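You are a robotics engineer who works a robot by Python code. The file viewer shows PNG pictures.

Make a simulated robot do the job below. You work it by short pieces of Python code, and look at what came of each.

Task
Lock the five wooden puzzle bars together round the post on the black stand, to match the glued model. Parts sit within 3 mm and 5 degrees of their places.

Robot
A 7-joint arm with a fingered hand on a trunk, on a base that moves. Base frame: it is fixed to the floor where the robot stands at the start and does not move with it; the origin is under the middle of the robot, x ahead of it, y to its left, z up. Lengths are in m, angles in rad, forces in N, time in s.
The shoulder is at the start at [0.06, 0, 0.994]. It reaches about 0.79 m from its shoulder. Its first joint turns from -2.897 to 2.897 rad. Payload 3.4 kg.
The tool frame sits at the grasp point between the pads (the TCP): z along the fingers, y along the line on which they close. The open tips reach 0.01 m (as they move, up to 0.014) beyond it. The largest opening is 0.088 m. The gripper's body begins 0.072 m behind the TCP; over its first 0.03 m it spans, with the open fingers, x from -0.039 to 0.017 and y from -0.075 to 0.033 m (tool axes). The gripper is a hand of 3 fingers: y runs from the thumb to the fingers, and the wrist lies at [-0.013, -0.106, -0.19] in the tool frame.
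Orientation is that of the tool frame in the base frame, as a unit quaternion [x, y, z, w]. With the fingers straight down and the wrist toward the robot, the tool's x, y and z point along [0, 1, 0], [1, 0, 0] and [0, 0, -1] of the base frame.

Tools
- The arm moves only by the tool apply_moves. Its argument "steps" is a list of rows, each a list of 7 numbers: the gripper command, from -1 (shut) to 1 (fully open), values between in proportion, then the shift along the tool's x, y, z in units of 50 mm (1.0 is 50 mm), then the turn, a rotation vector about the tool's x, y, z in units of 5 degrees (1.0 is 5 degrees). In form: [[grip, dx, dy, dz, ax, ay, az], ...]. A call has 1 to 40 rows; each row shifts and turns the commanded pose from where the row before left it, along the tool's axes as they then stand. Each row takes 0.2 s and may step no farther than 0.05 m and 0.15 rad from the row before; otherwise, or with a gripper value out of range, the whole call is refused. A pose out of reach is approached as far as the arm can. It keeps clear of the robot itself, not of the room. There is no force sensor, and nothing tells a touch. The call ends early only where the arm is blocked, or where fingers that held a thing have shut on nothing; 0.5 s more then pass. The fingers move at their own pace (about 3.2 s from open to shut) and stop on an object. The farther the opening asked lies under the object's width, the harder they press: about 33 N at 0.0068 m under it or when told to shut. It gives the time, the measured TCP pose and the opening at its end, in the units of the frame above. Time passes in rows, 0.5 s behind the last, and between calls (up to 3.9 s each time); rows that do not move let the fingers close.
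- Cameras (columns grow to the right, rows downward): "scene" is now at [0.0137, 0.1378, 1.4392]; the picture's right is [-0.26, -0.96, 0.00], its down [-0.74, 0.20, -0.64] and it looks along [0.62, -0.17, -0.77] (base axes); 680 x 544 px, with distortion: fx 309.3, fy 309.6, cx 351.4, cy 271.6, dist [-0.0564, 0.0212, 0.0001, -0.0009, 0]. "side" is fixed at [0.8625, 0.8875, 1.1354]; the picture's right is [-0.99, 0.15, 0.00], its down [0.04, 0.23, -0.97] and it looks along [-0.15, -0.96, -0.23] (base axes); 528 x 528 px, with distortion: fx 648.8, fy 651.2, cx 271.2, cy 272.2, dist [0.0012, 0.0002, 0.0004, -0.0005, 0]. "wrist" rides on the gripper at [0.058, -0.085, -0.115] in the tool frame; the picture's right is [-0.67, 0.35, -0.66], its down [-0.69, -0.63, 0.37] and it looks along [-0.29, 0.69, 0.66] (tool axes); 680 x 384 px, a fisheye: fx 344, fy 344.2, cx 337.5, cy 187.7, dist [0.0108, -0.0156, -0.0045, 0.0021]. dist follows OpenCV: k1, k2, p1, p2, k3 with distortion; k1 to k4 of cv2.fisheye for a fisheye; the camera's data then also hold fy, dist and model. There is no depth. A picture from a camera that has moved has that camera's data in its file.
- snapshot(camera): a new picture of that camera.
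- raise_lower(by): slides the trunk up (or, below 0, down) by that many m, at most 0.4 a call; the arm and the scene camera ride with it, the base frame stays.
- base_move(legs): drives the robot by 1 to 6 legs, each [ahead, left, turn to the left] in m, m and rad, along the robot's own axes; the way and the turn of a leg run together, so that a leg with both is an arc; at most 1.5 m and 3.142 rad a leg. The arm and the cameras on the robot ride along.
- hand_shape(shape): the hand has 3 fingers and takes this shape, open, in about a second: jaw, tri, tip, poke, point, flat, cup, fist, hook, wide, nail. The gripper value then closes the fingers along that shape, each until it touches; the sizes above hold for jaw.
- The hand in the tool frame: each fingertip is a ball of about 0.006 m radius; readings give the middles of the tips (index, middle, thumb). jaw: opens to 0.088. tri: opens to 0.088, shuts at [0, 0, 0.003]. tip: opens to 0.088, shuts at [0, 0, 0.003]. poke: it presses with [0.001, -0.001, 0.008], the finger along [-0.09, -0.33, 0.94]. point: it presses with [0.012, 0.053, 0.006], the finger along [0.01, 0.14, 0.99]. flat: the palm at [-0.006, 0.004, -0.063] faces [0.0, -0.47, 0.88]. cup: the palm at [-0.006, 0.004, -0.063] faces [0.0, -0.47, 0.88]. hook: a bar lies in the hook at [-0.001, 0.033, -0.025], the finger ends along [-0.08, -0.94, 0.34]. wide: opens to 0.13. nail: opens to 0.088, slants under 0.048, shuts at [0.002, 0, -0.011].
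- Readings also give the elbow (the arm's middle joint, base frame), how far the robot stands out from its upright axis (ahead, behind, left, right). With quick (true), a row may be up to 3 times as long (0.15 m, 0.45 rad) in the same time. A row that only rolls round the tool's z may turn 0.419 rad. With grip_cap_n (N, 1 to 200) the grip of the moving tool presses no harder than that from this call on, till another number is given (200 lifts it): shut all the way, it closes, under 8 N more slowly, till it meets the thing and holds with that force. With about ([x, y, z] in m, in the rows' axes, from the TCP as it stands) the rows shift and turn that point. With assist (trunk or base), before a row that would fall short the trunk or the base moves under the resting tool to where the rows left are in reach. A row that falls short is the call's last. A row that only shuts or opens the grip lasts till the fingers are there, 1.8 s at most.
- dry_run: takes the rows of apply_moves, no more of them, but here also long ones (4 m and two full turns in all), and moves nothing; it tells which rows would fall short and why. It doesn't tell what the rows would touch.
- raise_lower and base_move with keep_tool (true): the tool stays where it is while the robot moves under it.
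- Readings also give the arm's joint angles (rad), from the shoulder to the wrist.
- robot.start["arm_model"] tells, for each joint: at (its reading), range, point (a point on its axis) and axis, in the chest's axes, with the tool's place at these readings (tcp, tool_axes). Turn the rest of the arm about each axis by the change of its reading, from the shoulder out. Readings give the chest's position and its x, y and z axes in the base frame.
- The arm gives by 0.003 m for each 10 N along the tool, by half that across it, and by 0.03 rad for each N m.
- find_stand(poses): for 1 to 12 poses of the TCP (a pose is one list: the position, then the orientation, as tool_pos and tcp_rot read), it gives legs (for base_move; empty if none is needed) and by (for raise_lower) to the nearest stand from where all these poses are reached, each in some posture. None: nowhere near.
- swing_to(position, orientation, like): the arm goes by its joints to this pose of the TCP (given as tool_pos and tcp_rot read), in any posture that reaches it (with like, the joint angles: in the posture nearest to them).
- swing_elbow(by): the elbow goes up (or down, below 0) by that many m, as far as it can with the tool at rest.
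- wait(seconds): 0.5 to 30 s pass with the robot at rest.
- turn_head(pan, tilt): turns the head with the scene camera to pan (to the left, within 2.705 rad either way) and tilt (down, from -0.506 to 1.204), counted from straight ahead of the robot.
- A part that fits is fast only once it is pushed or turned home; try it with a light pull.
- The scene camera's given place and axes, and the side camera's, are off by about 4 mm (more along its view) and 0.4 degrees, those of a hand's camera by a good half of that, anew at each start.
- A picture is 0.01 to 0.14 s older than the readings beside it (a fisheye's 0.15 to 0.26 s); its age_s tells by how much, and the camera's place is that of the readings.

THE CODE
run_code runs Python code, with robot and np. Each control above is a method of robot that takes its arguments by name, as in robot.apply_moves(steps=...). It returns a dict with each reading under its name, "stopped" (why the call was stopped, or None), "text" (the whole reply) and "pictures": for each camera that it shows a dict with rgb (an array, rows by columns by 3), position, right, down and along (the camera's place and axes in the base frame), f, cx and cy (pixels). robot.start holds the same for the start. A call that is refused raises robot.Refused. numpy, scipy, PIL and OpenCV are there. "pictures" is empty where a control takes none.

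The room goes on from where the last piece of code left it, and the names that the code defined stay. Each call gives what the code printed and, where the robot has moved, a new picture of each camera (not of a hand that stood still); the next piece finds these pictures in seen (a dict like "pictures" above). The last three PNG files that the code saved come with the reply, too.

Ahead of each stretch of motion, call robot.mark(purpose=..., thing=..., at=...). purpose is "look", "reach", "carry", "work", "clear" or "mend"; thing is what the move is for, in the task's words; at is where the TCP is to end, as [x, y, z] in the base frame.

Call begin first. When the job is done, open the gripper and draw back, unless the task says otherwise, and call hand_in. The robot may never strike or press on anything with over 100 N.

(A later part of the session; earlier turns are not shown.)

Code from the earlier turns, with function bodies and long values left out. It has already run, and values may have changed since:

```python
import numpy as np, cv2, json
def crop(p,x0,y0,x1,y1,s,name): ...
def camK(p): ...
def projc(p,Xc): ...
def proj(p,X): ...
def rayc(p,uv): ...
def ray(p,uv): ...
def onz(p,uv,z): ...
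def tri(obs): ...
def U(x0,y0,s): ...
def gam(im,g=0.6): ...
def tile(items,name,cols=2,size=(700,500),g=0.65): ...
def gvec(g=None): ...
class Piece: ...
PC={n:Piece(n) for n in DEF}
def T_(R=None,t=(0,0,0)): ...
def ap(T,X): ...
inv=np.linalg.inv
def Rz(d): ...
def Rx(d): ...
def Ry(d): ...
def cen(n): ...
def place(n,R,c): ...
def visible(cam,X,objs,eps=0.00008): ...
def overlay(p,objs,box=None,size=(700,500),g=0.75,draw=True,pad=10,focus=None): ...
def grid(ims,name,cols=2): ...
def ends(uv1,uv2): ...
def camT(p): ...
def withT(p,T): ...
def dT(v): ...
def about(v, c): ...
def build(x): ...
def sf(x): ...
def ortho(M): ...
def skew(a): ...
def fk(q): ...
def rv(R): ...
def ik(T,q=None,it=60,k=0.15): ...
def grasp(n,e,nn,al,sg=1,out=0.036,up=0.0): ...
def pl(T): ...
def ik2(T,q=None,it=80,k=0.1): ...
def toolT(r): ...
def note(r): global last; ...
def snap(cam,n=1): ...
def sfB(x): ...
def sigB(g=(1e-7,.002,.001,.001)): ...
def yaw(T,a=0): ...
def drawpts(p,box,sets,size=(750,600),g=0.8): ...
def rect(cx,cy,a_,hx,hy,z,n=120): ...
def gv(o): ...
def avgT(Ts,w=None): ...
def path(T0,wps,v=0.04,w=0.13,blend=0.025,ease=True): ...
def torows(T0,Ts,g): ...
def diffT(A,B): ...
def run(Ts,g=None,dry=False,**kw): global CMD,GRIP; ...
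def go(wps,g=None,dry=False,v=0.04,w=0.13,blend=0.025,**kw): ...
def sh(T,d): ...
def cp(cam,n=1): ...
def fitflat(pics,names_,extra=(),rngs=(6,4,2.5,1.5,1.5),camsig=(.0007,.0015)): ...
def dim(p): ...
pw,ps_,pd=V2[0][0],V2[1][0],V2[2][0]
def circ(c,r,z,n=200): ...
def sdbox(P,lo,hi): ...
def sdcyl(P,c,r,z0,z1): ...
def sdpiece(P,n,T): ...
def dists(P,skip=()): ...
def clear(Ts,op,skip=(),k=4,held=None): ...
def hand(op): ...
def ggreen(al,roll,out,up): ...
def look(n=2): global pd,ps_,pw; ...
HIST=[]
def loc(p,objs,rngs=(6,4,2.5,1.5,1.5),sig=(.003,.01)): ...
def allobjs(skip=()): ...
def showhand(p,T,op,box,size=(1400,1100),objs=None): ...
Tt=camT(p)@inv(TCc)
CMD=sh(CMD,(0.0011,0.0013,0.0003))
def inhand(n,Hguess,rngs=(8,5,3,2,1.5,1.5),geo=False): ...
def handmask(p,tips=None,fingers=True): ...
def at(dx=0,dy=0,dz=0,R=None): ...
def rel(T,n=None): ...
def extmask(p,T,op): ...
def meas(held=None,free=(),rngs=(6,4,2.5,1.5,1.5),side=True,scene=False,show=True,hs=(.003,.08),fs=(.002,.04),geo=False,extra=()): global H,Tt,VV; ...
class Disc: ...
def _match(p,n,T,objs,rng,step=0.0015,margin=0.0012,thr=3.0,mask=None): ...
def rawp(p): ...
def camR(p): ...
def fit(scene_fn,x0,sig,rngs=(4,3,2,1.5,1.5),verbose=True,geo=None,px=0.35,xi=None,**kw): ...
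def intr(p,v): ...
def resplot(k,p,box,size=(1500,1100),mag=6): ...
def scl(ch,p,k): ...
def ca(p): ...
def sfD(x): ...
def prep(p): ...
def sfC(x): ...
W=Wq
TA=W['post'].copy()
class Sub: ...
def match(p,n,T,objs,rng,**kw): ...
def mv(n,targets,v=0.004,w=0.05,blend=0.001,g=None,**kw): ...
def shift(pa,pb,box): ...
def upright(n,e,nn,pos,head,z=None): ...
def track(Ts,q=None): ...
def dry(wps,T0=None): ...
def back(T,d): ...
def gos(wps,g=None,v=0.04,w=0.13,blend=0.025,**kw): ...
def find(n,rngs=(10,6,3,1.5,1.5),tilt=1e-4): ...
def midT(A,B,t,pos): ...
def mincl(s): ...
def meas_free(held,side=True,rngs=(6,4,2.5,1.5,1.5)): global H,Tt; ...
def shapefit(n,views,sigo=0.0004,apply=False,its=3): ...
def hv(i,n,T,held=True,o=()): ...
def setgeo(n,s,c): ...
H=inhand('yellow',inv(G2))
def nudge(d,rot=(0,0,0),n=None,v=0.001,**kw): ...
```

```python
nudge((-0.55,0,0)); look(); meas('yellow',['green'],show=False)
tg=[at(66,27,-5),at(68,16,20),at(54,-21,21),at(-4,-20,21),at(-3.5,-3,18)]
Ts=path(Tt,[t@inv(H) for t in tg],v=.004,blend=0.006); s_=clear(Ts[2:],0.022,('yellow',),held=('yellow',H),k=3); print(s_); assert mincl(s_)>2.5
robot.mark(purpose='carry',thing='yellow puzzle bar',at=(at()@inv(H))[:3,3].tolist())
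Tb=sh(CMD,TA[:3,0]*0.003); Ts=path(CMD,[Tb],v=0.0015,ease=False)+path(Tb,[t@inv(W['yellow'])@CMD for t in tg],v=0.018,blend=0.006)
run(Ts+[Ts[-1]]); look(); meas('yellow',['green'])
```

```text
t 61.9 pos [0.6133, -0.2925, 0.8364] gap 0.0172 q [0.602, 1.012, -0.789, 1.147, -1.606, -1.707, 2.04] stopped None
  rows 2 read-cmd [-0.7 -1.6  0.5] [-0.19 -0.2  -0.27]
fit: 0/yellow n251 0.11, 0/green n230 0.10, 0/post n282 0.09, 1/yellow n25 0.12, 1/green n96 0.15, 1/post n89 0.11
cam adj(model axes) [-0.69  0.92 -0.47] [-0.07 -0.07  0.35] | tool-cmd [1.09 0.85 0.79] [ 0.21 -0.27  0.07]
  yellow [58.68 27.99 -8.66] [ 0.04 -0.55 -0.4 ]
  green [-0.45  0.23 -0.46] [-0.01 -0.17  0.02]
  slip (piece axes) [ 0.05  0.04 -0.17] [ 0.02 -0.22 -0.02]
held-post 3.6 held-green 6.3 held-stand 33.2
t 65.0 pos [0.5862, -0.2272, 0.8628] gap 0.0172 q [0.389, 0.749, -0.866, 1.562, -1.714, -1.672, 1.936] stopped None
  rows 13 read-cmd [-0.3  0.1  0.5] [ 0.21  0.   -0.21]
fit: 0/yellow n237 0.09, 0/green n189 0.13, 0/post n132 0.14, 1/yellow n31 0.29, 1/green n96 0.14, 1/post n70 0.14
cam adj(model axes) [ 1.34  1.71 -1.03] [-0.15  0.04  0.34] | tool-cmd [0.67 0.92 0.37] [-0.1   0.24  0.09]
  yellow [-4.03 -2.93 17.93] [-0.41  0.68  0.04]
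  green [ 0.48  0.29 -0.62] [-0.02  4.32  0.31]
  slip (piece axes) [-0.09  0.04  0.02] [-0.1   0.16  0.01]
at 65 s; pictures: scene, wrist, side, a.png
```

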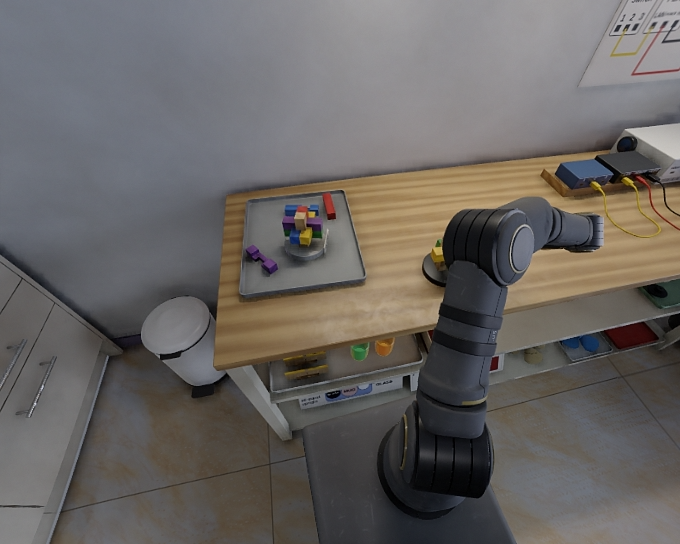

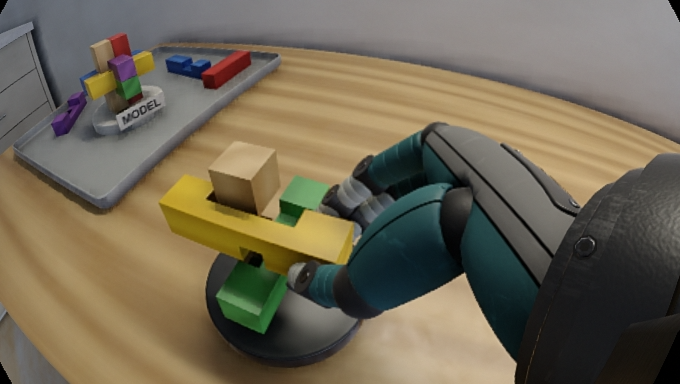

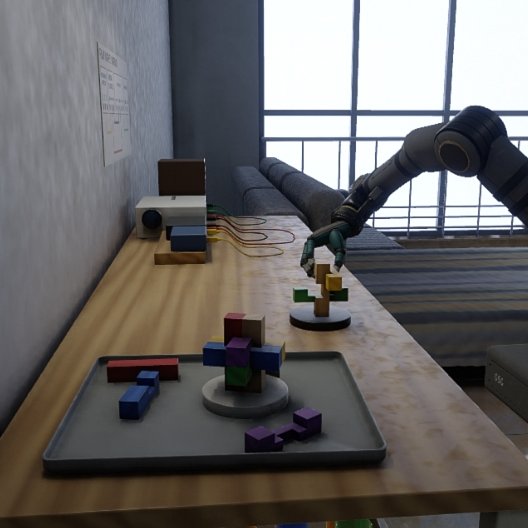

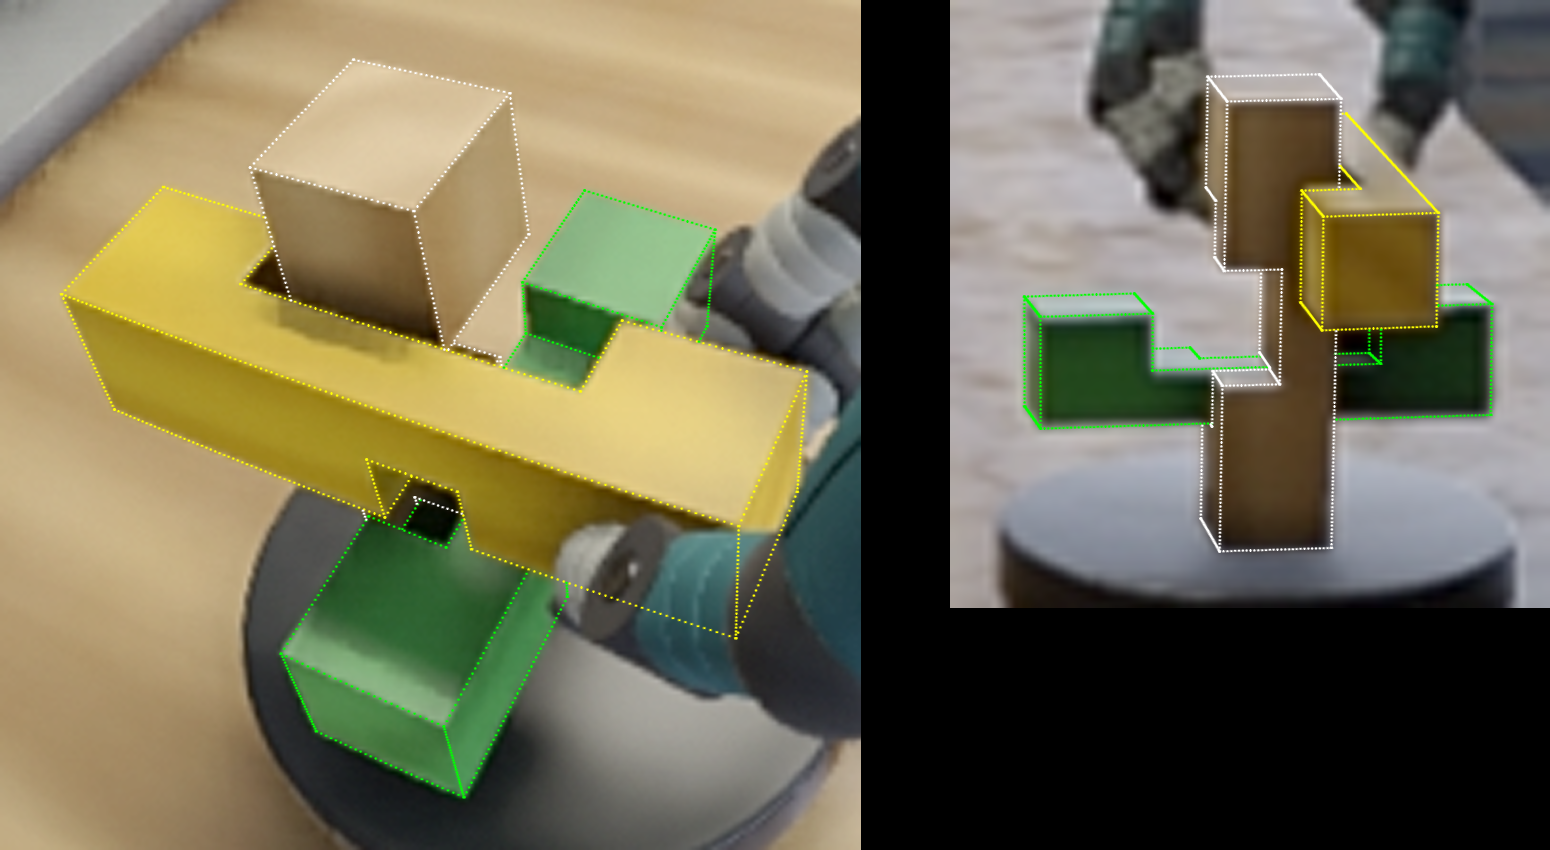

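```python
robot.mark(purpose='work',thing='yellow puzzle bar',at=(at()@inv(H))[:3,3].tolist())
mv('yellow',at(-0.4,-1.3,13.6),v=0.002); look(); meas('yellow',['green'],show=False)
```

```text
t 66.0 pos [0.5877, -0.2318, 0.8585] gap 0.0172 q [0.398, 0.763, -0.86, 1.552, -1.707, -1.667, 1.922] stopped None
  rows 5 read-cmd [-0.2 -0.9  0.2] [ 0.09 -0.03 -0.17]
fit: 0/yellow n231 0.10, 0/green n204 0.12, 0/post n141 0.13, 1/yellow n31 0.11, 1/green n98 0.14, 1/post n67 0.13
cam adj(model axes) [-0.52  1.63  0.06] [-0.02  0.12  0.27] | tool-cmd [-0.2   0.31  0.55] [-0.05  0.27  0.1 ]
  yellow [-1.29 -1.87 13.75] [0.11 0.03 0.05]
  green [ 0.51  0.35 -0.68] [-0.02  4.34  0.33]
  slip (piece axes) [-0.02  0.03 -0.03] [0.05 0.01 0.04]
at 66 s; pictures: scene, wrist, side
```

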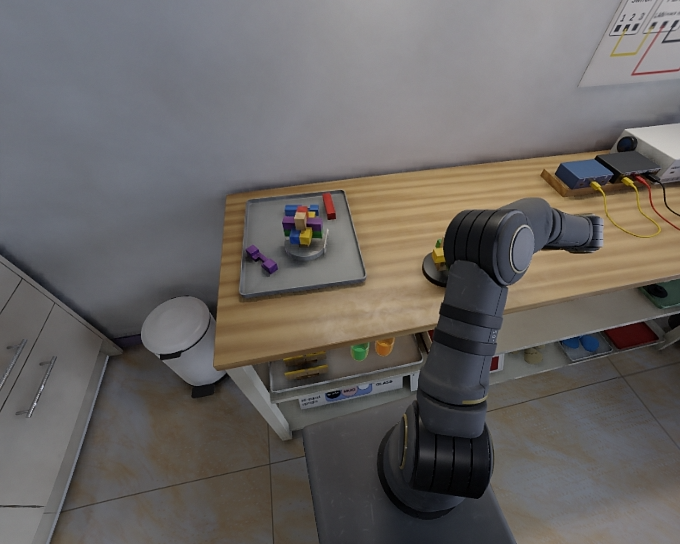

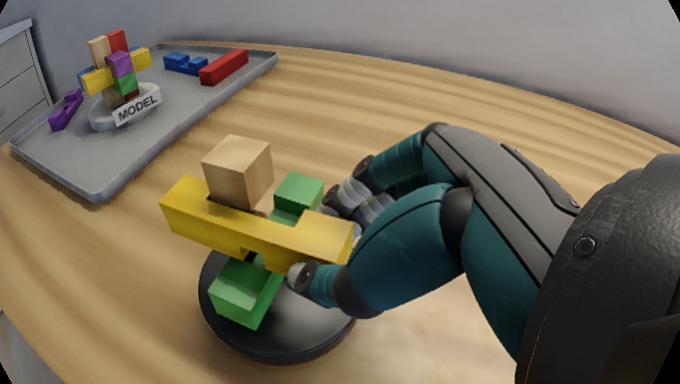

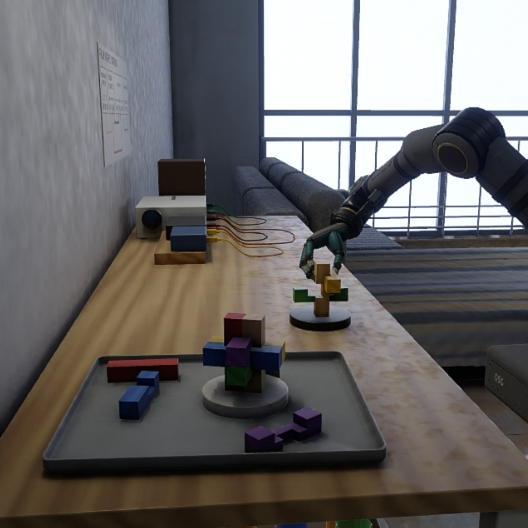

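```python
mv('yellow',[at(-0.3,-1.2,12.4),at(-0.25,-1.2,10.7)],v=0.001,blend=0.0003); look(); meas('yellow',['green'],show=False)
```

```text
t 67.3 pos [0.5884, -0.2322, 0.8559] gap 0.017 q [0.401, 0.77, -0.857, 1.55, -1.702, -1.665, 1.916] stopped None
  rows 6 read-cmd [-0.1 -0.2  0.6] [ 0.12 -0.14 -0.13]
fit: 0/yellow n222 0.11, 0/green n215 0.13, 0/post n146 0.11, 1/yellow n39 0.30, 1/green n104 0.16, 1/post n61 0.14
cam adj(model axes) [ 2.37  1.43 -0.89] [ 0.03 -0.04  0.2 ] | tool-cmd [-0.24  0.7   0.29] [0.08 0.3  0.13]
  yellow [-0.27 -0.73 10.62] [-0.22  0.05 -0.35]
  green [ 0.49  0.34 -0.63] [0.02 4.38 0.3 ]
  slip (piece axes) [0.03 0.1  0.16] [-0.35  0.02 -0.38]
at 67 s; pictures: scene, wrist, side
```

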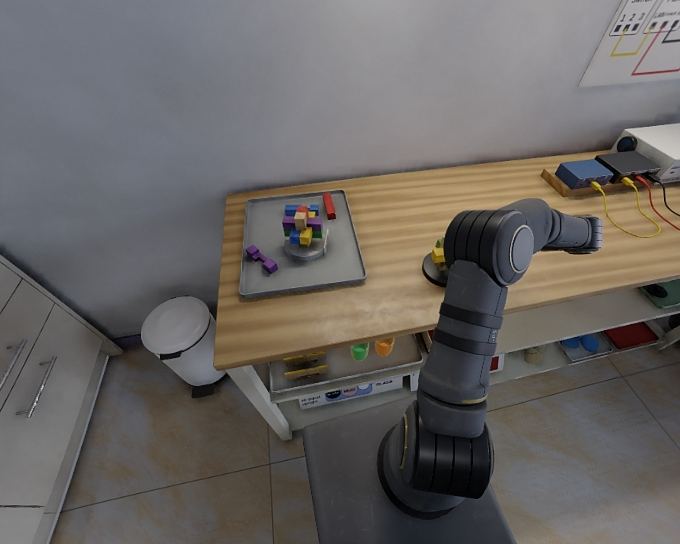

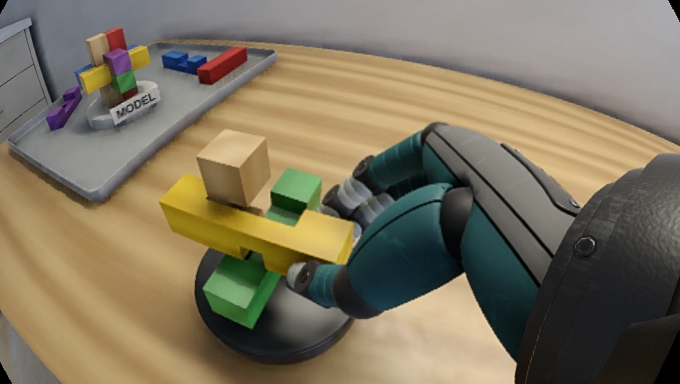

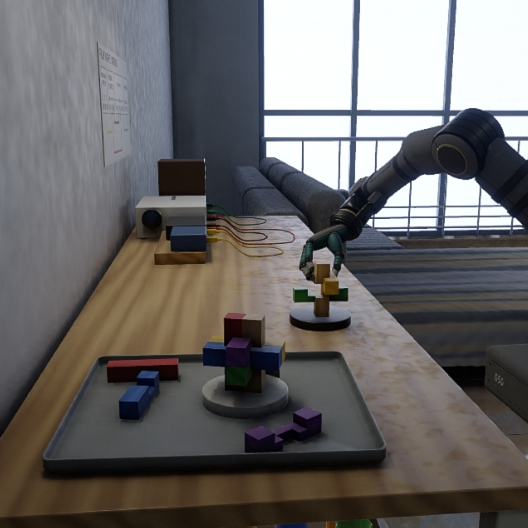

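```python
mv('yellow',[at(0.45,-0.75,10.5),at(0.45,-0.75,9.0)],v=0.0008,blend=0.0001); look(); meas('yellow',['green'],show=False)
```

```text
t 68.4 pos [0.589, -0.2329, 0.8544] gap 0.017 q [0.41, 0.778, -0.85, 1.541, -1.698, -1.672, 1.904] stopped None
  rows 5 read-cmd [ 0.3 -0.2  0.7] [ 0.27 -0.33  0.33]
fit: 0/yellow n211 0.12, 0/green n220 0.13, 0/post n141 0.13, 1/yellow n32 0.25, 1/green n105 0.09, 1/post n61 0.13
cam adj(model axes) [ 0.33  1.36 -1.21] [-0.04 -0.07  0.31] | tool-cmd [-0.91  0.86  0.45] [0.41 0.26 0.42]
  yellow [-0.51  0.2   9.83] [-1.29  0.71 -1.55]
  green [ 0.61  0.3  -0.54] [0.09 4.3  0.24]
  slip (piece axes) [-0.29  0.96  0.7 ] [-1.62  0.75 -1.83]
at 68 s; pictures: scene, wrist, side
```

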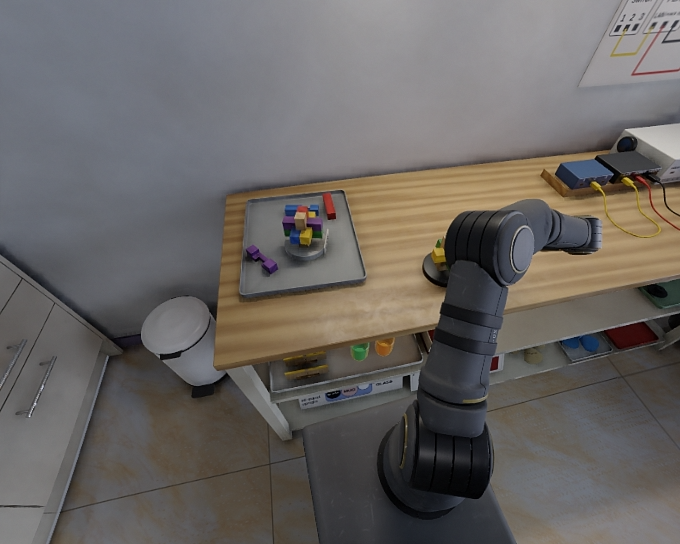

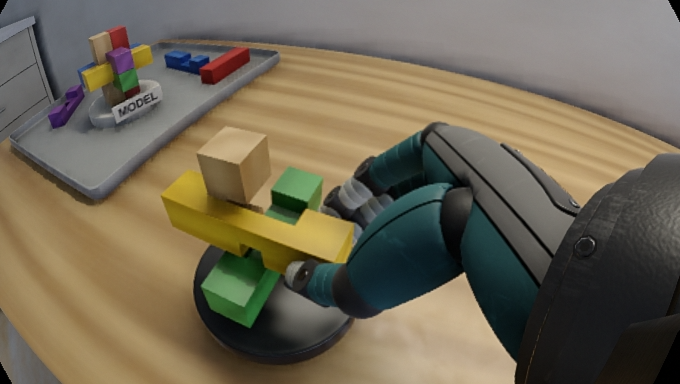

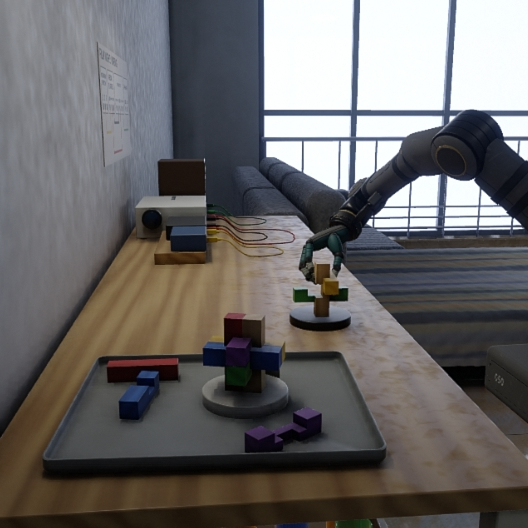

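```python
def nudges(ds,v=0.001,rot=(0,0,0),n=None,**kw):
    A=TA[:3,:3]; c=TA[:3,3] if n is None else ap(W[n],cen(n))
    Ts=path(CMD,[about(np.r_[A@np.array(d)/1000,A@np.radians(rot)],c)@CMD for d in ds],v=v,w=0.03,blend=v/4); return run(Ts+[Ts[-1]],**kw)
nudges([(-0.2,0,3.4),(-0.3,-2.2,3.6)],v=0.0015); look(); meas('yellow',['green'],show=False)
```

```text
t 69.7 pos [0.5875, -0.2337, 0.8584] gap 0.0169 q [0.41, 0.77, -0.853, 1.543, -1.703, -1.674, 1.908] stopped None
  rows 6 read-cmd [ 1.  -1.4  1.1] [ 0.16 -0.52  0.16]
fit: 0/yellow n224 0.12, 0/green n204 0.13, 0/post n142 0.12, 1/yellow n39 0.37, 1/green n104 0.09, 1/post n66 0.10
cam adj(model axes) [-0.5   2.4  -0.91] [-0.04  0.05  0.2 ] | tool-cmd [-0.97  2.02 -0.07] [0.43 0.29 0.17]
  yellow [-0.41 -0.92 11.64] [-0.71 -0.91 -1.46]
  green [ 0.69  0.16 -0.33] [0.04 4.42 0.32]
  slip (piece axes) [ 0.47 -0.2  -1.3 ] [ 0.58 -1.65  0.31]
at 70 s; pictures: scene, wrist, side
```

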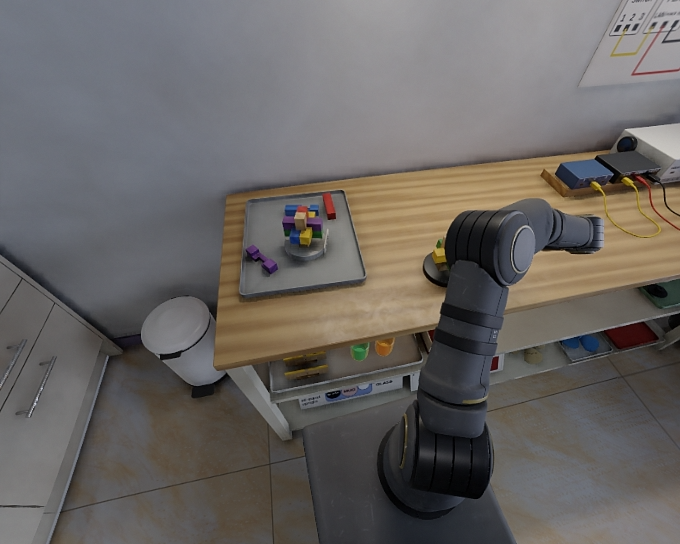

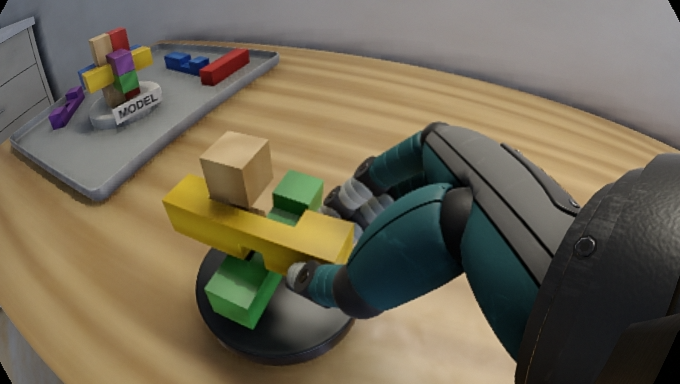

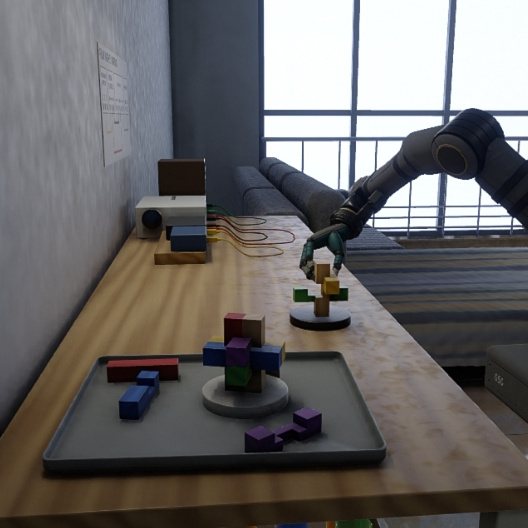

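```python
box=(185,125,305,300)
grid([overlay(HIST[i]['w'],[],box=box,size=(520,760),g=0.7) for i in (-4,-3,-2,-1)]+[overlay(VV[0][0],VV[0][1],box=box,size=(520,760),g=0.7),overlay(VV[1][0],VV[1][1],size=(520,760),pad=3)],'a.png',3)
```

```text
at 70 s; pictures: a.png
```

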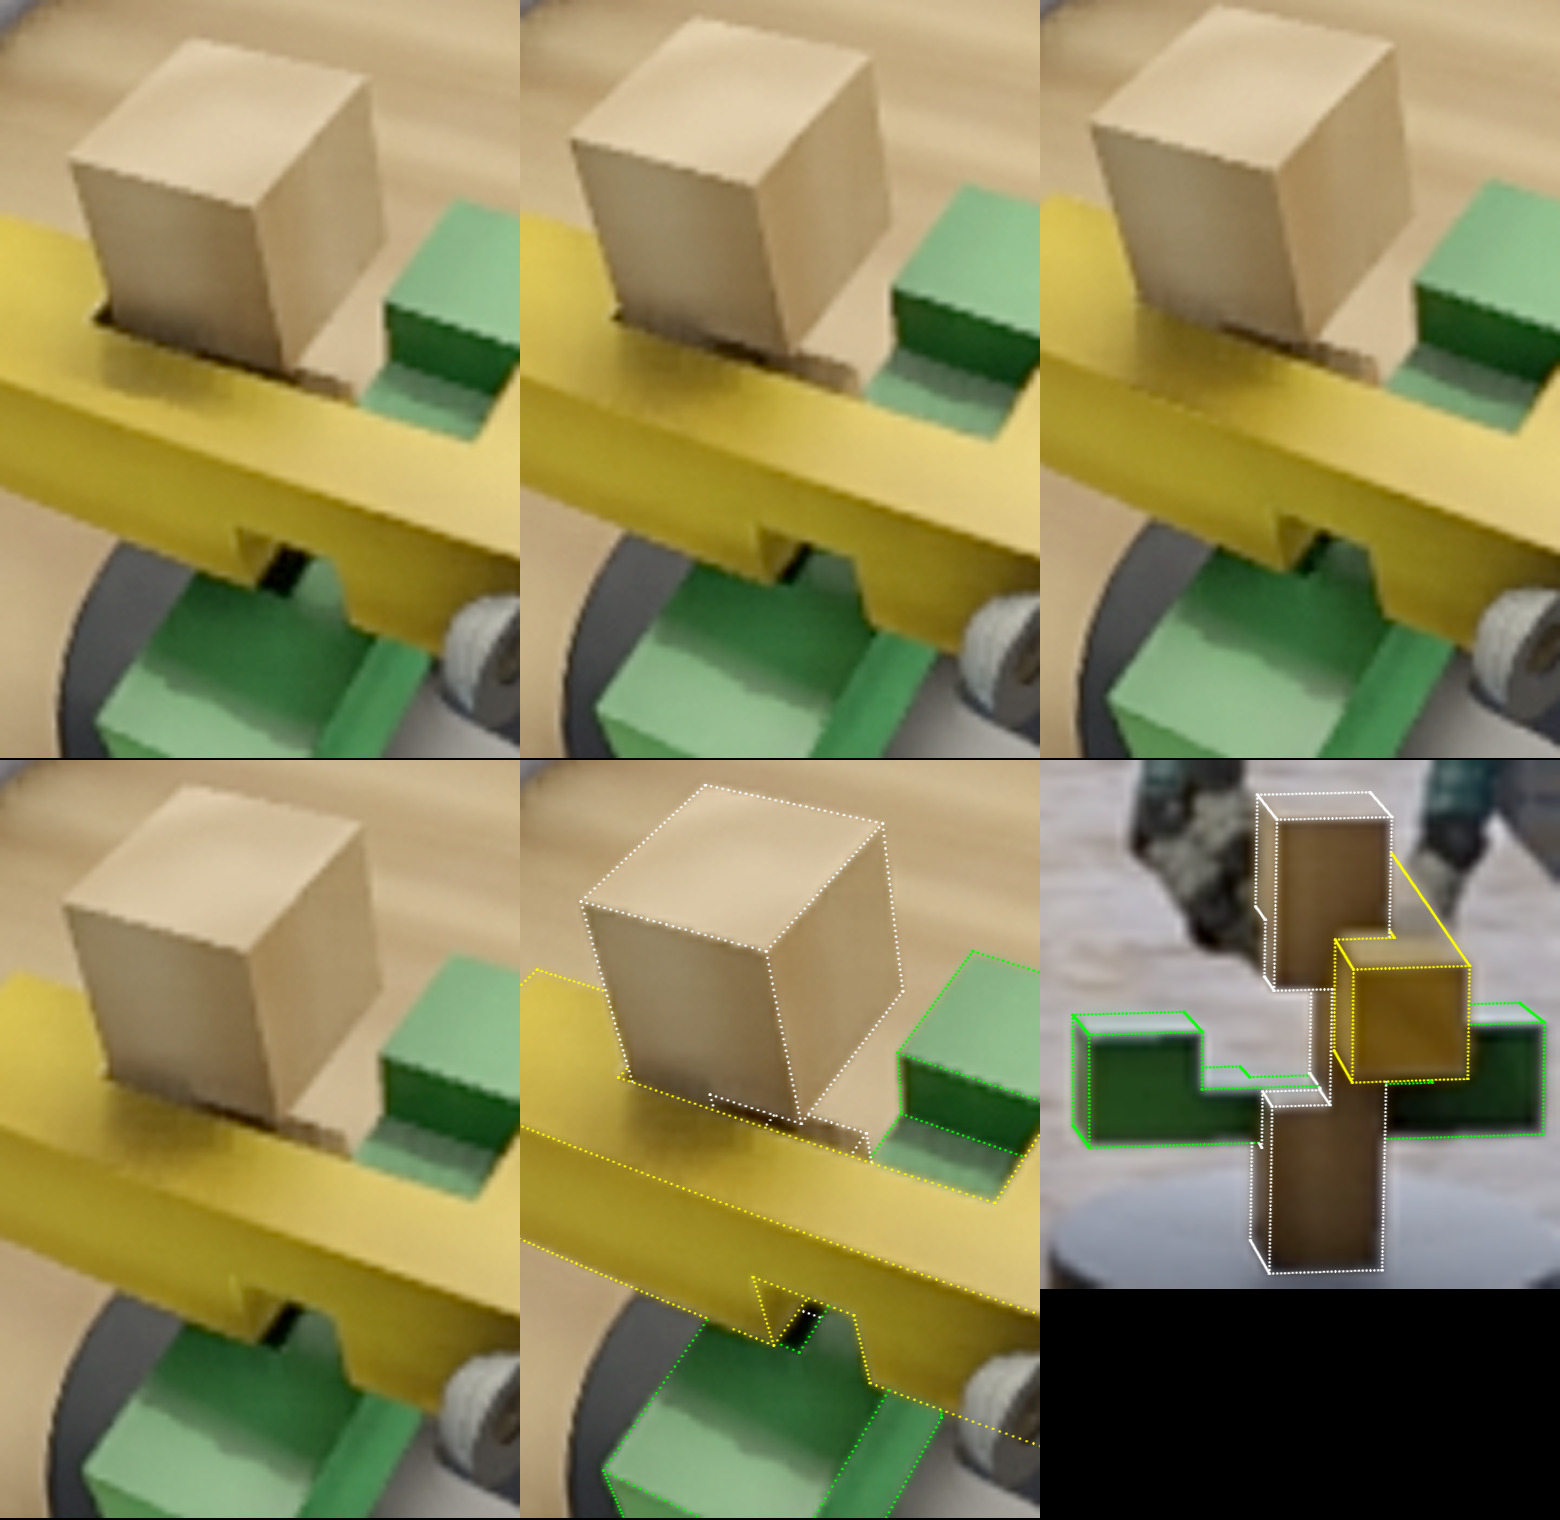

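```python
nH=len(HIST); print([(i,HIST[i]['r']['t']) for i in range(22,nH)])
setgeo('yellow',0.2,0.2)
xs,_=shapefit('yellow',[hv(i,'yellow',H) for i in (23,24,25,26)])
def replay(i,*a,**k):
    global pw,ps_,pd,CMD,last,H
    sv=(pw,ps_,pd,CMD,last,H,dict(W)); h=HIST[i]; pw,ps_,pd,CMD,last=h['w'],h['s'],h['d'],h['cmd'],h['r']; print('--',i,last['t'])
    try: meas(*a,**k)
    finally: pw,ps_,pd,CMD,last,H=sv[:6]; W.update(sv[6])
for i in (27,nH-4,nH-3,nH-2): replay(i,'yellow',['green'],show=False)
meas('yellow',['green'],show=False)
grid([resplot(0,VV[0][0],np.array((155,120,365,335)),size=(1100,1100),mag=10)],'a.png',1)
```

```text
[(22, 53.5), (23, 58.4), (24, 59.6), (25, 60.9), (26, 61.4), (27, 61.9), (28, 65.0), (29, 66.0), (30, 67.3), (31, 68.4), (32, 69.7)]
x [-47.8  -24.36  -0.2   12.49  24.82  47.8 ] +- [0.03 0.06 0.09 0.08 0.06 0.03]
y [-23.61 -12.34  -0.25] +- [0.28 0.28 0.28]
z [-11.59   0.15  11.72] +- [0.28 0.28 0.27]
before [0.152, 0.162, 0.177, 0.177] after [0.099, 0.098, 0.11, 0.103]
-- 27 61.9
fit: 0/yellow n255 0.17, 0/green n229 0.10, 0/post n282 0.09, 1/yellow n24 0.56, 1/green n96 0.16, 1/post n89 0.11
cam adj(model axes) [-0.68  0.92 -0.47] [-0.07 -0.07  0.34] | tool-cmd [1.1  0.85 0.8 ] [ 0.22 -0.27  0.07]
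  yellow [58.05 28.85 -9.87] [0.21 0.32 0.23]
  green [-0.45  0.22 -0.45] [-0.   -0.16  0.02]
  slip (piece axes) [-0.74 -0.02 -0.75] [1.61 1.58 2.46]
-- 29 66.0
fit: 0/yellow n235 0.16, 0/green n204 0.11, 0/post n140 0.13, 1/yellow n34 0.24, 1/green n98 0.14, 1/post n67 0.13
cam adj(model axes) [-0.48  1.59  0.1 ] [-0.04  0.14  0.29] | tool-cmd [-0.16  0.27  0.59] [-0.07  0.29  0.11]
  yellow [-1.74 -1.21 12.81] [0.2  0.74 0.52]
  green [ 0.5   0.32 -0.67] [-0.02  4.39  0.35]
  slip (piece axes) [-0.68 -0.1  -0.54] [1.52 1.57 2.34]
-- 30 67.3
fit: 0/yellow n225 0.17, 0/green n215 0.13, 0/post n145 0.11, 1/yellow n39 0.56, 1/green n104 0.15, 1/post n61 0.14
cam adj(model axes) [ 2.4   1.39 -0.85] [ 0.03 -0.04  0.2 ] | tool-cmd [-0.21  0.66  0.32] [0.09 0.31 0.13]
  yellow [-0.69 -0.11  9.73] [-0.15  0.67  0.05]
  green [ 0.51  0.31 -0.61] [0.   4.38 0.3 ]
  slip (piece axes) [-0.61 -0.06 -0.31] [1.11 1.51 1.91]
-- 31 68.4
fit: 0/yellow n214 0.15, 0/green n221 0.15, 0/post n143 0.13, 1/yellow n34 0.55, 1/green n100 0.08, 1/post n61 0.13
cam adj(model axes) [ 0.33  1.37 -1.21] [-0.04 -0.06  0.32] | tool-cmd [-0.92  0.86  0.44] [0.4  0.26 0.43]
  yellow [-1.04  0.92  8.84] [-1.25  1.38 -1.1 ]
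  green [ 0.6   0.31 -0.55] [0.1  4.3  0.25]
  slip (piece axes) [-0.99  0.94  0.33] [-0.54  2.32  0.14]
fit: 0/yellow n225 0.15, 0/green n209 0.13, 0/post n142 0.12, 1/yellow n40 0.69, 1/green n98 0.08, 1/post n66 0.10
cam adj(model axes) [-0.49  2.41 -0.9 ] [-0.04  0.03  0.21] | tool-cmd [-0.96  2.04 -0.06] [0.43 0.28 0.19]
  yellow [-0.98 -0.09 10.48] [-0.63 -0.19 -0.94]
  green [ 0.69  0.17 -0.36] [0.06 4.39 0.32]
  slip (piece axes) [-0.61  0.82 -1.13] [0.08 0.74 0.52]
at 70 s; pictures: a.png
```

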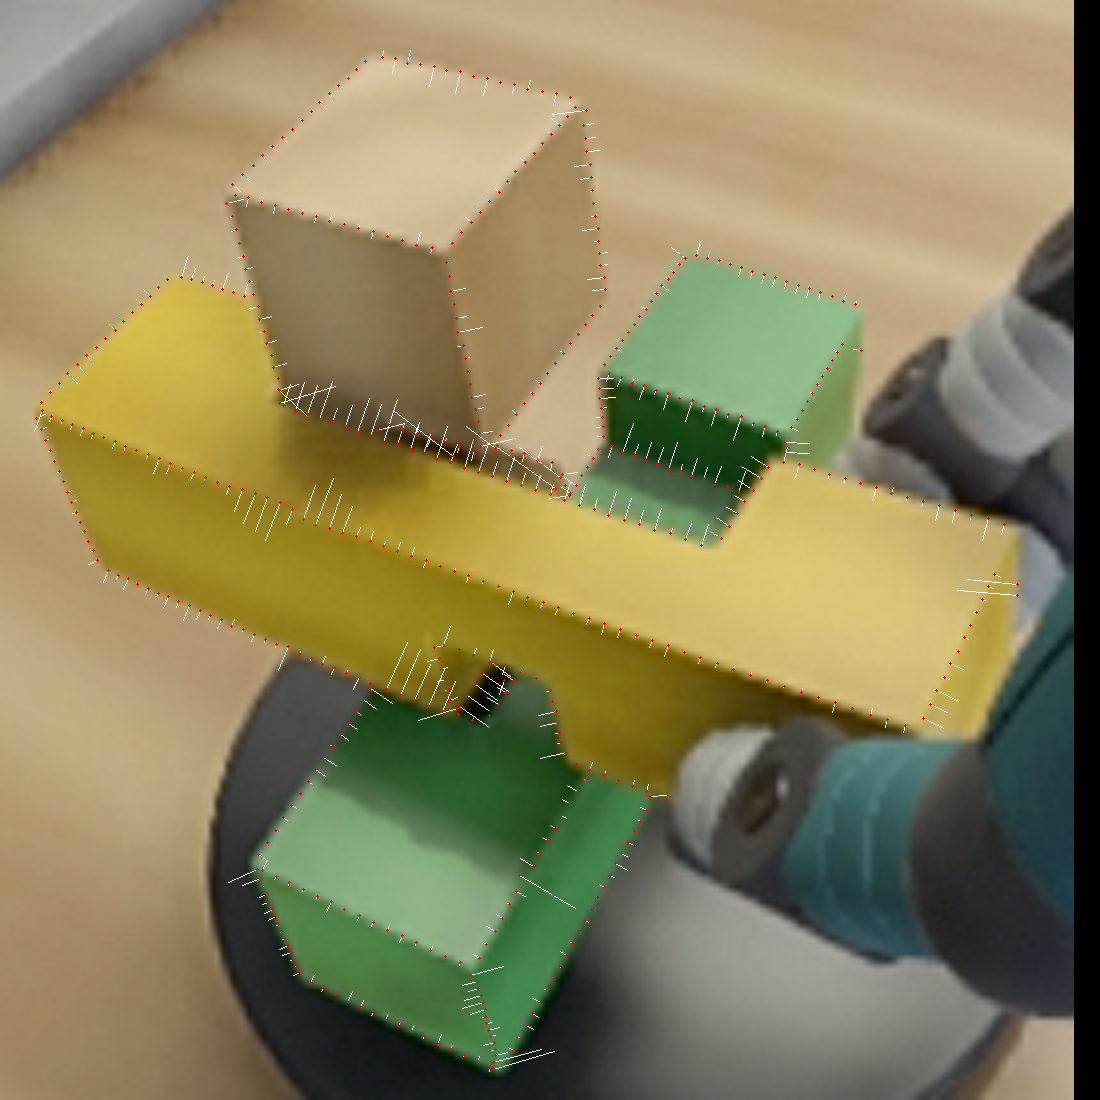

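```python
import io,contextlib
def setgeo(n,s,c,L=47.8):
    pc=PC[n]
    if not hasattr(pc,'E0'): pc.E0,pc.bx0,pc.co0=pc.E.copy(),pc.bx.copy(),[v.copy() for v in pc.co]
    k=np.array([1,L/47.8,s/0.2,c/0.2]); pc.E=pc.E0*k; pc.bx=pc.bx0*k; pc.co=[v*k for v in pc.co0]
def quiet(f,*a,**k):
    b_=io.StringIO()
    with contextlib.redirect_stdout(b_): f(*a,**k)
    return b_.getvalue().split('\n')
for s_,c_,L_ in ((.35,.35,47.65),(.4,.4,47.6),(.5,.5,47.5),(.6,.6,47.4)):
    setgeo('yellow',s_,c_,L_); print(s_,c_,L_)
    for i in (27,30,32):
        o=quiet(replay,i,'yellow',['green'],show=False); print('  ',i,[t for t in o[1][5:].split(', ') if 'yellow' in t],o[3])
```

```text
0.35 0.35 47.65
   27 ['0/yellow n245 0.10', '1/yellow n25 0.07']   yellow [58.85 27.77 -8.33] [ 0.04 -0.53 -0.35]
   30 ['0/yellow n217 0.12', '1/yellow n39 0.16']   yellow [-0.18 -0.86 10.81] [-0.17  0.12 -0.29]
   32 ['0/yellow n224 0.11', '1/yellow n39 0.16']   yellow [-0.23 -1.15 11.96] [-0.69 -0.9  -1.46]
0.4 0.4 47.6
   27 ['0/yellow n247 0.11', '1/yellow n29 0.05']   yellow [59.07 27.46 -7.9 ] [-0.02 -0.75 -0.52]
   30 ['0/yellow n221 0.11', '1/yellow n38 0.21']   yellow [ 0.02 -1.11 11.19] [-0.2  -0.16 -0.45]
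   32 ['0/yellow n223 0.11', '1/yellow n39 0.07']   yellow [-0.06 -1.41 12.34] [-0.71 -1.15 -1.63]
0.5 0.5 47.5
   27 ['0/yellow n249 0.14', '1/yellow n21 0.20']   yellow [59.64 26.7  -6.8 ] [-0.1  -1.33 -0.92]
   30 ['0/yellow n225 0.12', '1/yellow n29 0.75']   yellow [ 0.51 -1.8  12.16] [-0.29 -0.7  -0.8 ]
   32 ['0/yellow n226 0.10', '1/yellow n35 0.15']   yellow [ 0.31 -1.95 13.12] [-0.8  -1.67 -1.96]
0.6 0.6 47.4
   27 ['0/yellow n248 0.21', '1/yellow n24 0.34']   yellow [60.3  25.79 -5.48] [-0.12 -2.01 -1.39]
   30 ['0/yellow n226 0.16', '1/yellow n28 1.18']   yellow [ 1.04 -2.57 13.25] [-0.34 -1.18 -1.14]
   32 ['0/yellow n227 0.14', '1/yellow n35 0.45']   yellow [ 0.75 -2.6  14.05] [-0.86 -2.11 -2.29]
at 70 s; pictures: none, as the robot has not moved
```

```python
setgeo('yellow',.4,.4,47.6)
nudges([(-1.2,0,0)]); look(); meas('yellow',['green'],show=False)
```

```text
t 70.4 pos [0.5865, -0.2322, 0.8578] gap 0.0169 q [0.407, 0.766, -0.855, 1.55, -1.705, -1.674, 1.906] stopped None
  rows 3 read-cmd [-0.  -1.1  0.5] [ 0.17 -0.46  0.01]
fit: 0/yellow n225 0.09, 0/green n200 0.10, 0/post n144 0.12, 1/yellow n38 0.16, 1/green n102 0.10, 1/post n68 0.10
cam adj(model axes) [ 0.47  1.21 -1.25] [0.06 0.01 0.11] | tool-cmd [ 0.06  0.8  -0.22] [0.39 0.25 0.23]
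  yellow [ 0.03 -2.88 12.47] [-0.63 -0.82 -1.43]
  green [ 0.67  0.19 -0.4 ] [-0.07  4.44  0.48]
  slip (piece axes) [ 1.22 -1.52  2.14] [ 0.04 -0.6  -0.55]
at 70 s; pictures: scene, wrist, side
```

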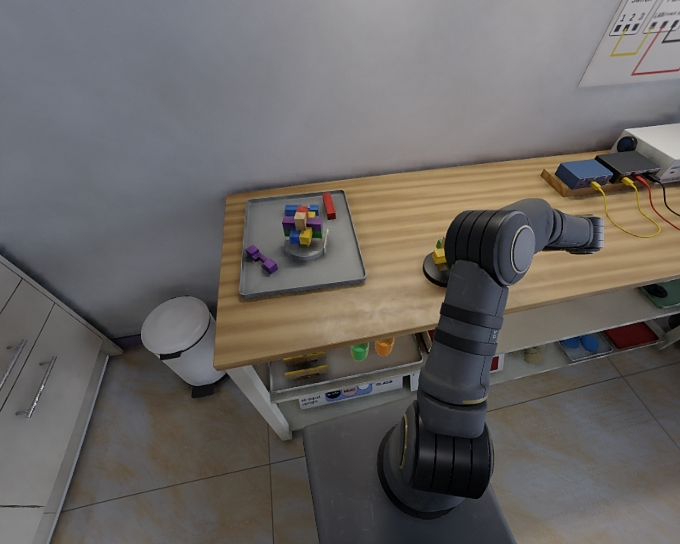

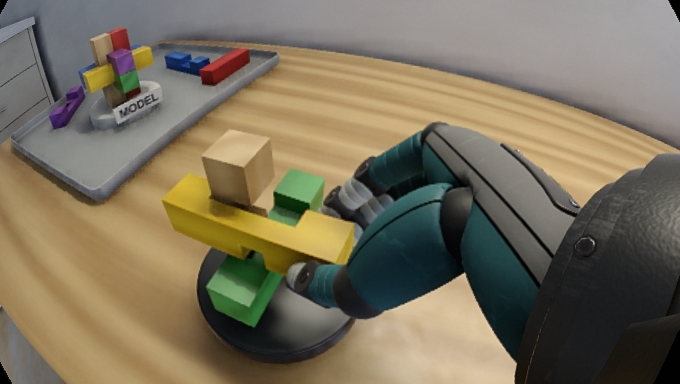

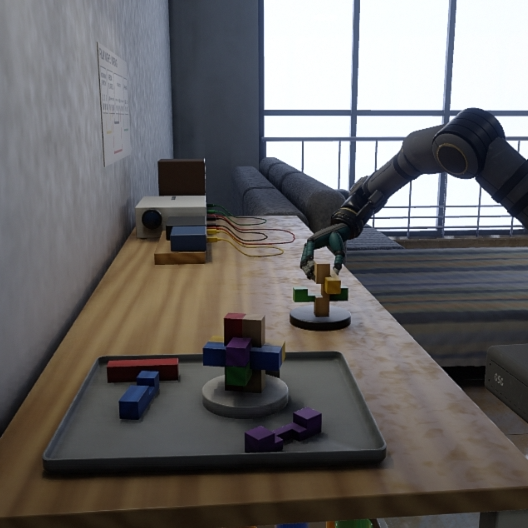

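```python
mv('yellow',[at(-0.15,-2.2,12.2),at(-0.15,-2.2,10.6)],v=0.001,blend=0.0002); look(); meas('yellow',['green'],show=False)
```

```text
t 71.7 pos [0.5872, -0.2324, 0.8552] gap 0.017 q [0.421, 0.785, -0.841, 1.522, -1.702, -1.691, 1.906] stopped None
  rows 6 read-cmd [-0.9 -1.3  0.3] [-0.01  0.11 -0.14]
fit: 0/yellow n224 0.10, 0/green n208 0.12, 0/post n146 0.13, 1/yellow n34 0.15, 1/green n95 0.12, 1/post n63 0.11
cam adj(model axes) [-1.03  1.58 -0.28] [-0.05  0.02  0.13] | tool-cmd [-0.78  1.33  0.79] [-0.09  0.01 -0.07]
  yellow [-0.66 -2.04 11.43] [0.23 0.08 0.62]
  green [-0.11  0.33 -0.32] [0.03 0.41 0.76]
  slip (piece axes) [ 0.3  -0.54 -0.02] [0.72 0.32 0.93]
at 72 s; pictures: scene, wrist, side
```

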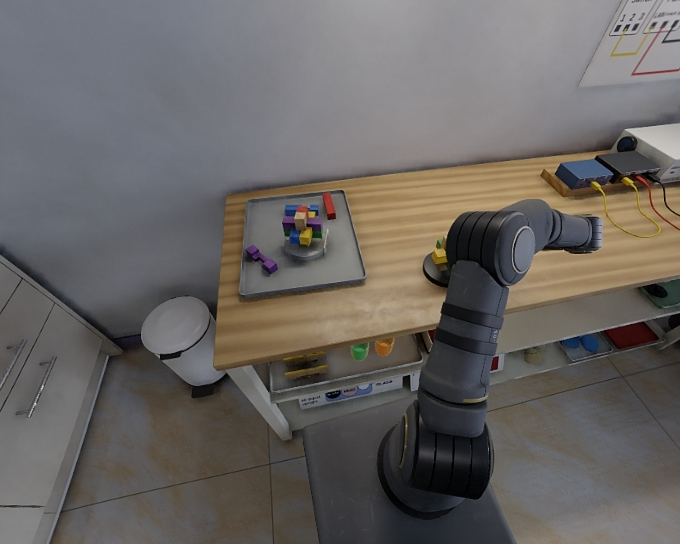

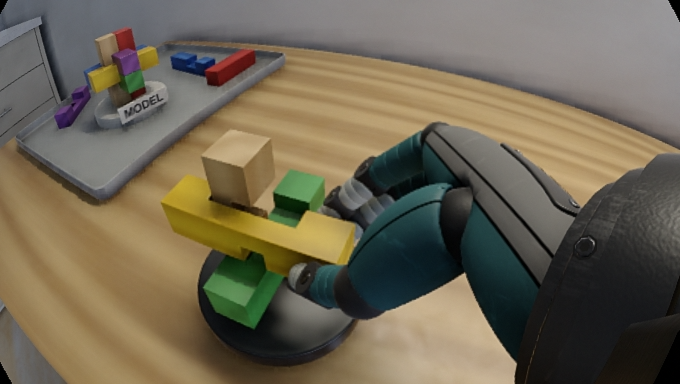

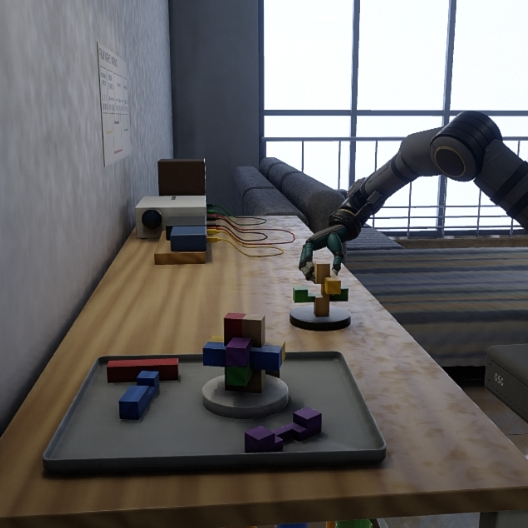

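```python
nudges([(0.45,0.6,-0.6),(0.45,2.2,-1.1)],v=0.001,rot=(0,0,-0.3),n='yellow'); look(); meas('yellow',['green'],show=False)
```

```text
t 72.8 pos [0.5902, -0.234, 0.8542] gap 0.017 q [0.424, 0.792, -0.838, 1.517, -1.698, -1.689, 1.904] stopped None
  rows 5 read-cmd [ 0.1 -2.4  0.4] [-0.16  0.12  0.16]
fit: 0/yellow n214 0.10, 0/green n223 0.13, 0/post n149 0.11, 1/yellow n39 0.14, 1/green n99 0.10, 1/post n59 0.10
cam adj(model axes) [-0.66  0.44 -1.12] [-0.12 -0.09  0.22] | tool-cmd [-0.64  0.48 -0.01] [-0.15 -0.06  0.23]
  yellow [-0.1  -0.84  9.25] [ 0.24 -0.32  0.62]
  green [-0.01 -0.09 -0.05] [1.39 0.6  0.84]
  slip (piece axes) [-0.03  0.05 -0.24] [ 0.06 -0.33 -0.01]
at 73 s; pictures: scene, wrist, side
```

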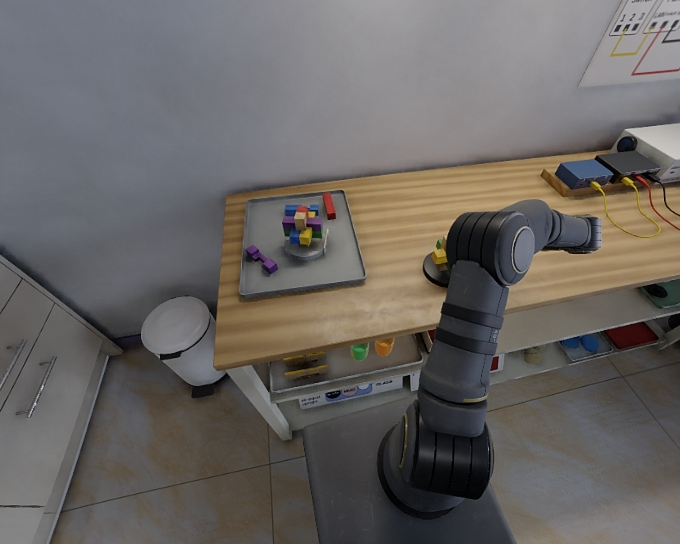

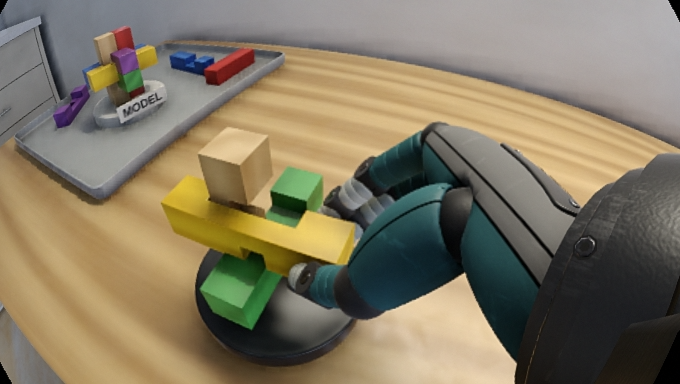

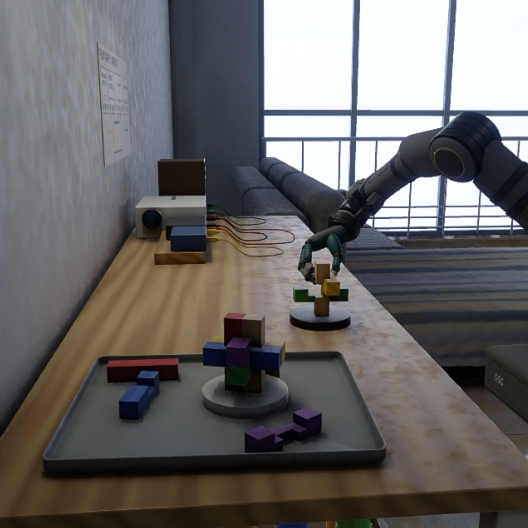

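```python
mv('yellow',[at(-0.2,-0.1,8.6),at(-0.25,-0.05,4.5)],v=0.0015,blend=0.0003); look(); meas('yellow',['green'],show=False)
```

```text
t 74.1 pos [0.5907, -0.233, 0.8488] gap 0.017 q [0.428, 0.801, -0.831, 1.524, -1.686, -1.682, 1.901] stopped None
  rows 6 read-cmd [ 0.2 -1.5 -0.1] [ 0.02 -0.23  0.21]
fit: 0/yellow n203 0.13, 0/green n229 0.12, 0/post n159 0.12, 1/yellow n33 0.11, 1/green n91 0.11, 1/post n59 0.11
cam adj(model axes) [0.29 1.47 0.41] [ 0.02 -0.09  0.15] | tool-cmd [-0.88  0.92  0.56] [0.31 0.12 0.33]
  yellow [-0.47  0.16  4.98] [0.74 0.19 0.52]
  green [-0.15  0.15 -0.25] [0.   0.24 0.16]
  slip (piece axes) [ 0.03 -0.19 -0.19] [0.29 0.01 0.42]
at 74 s; pictures: scene, wrist, side
```

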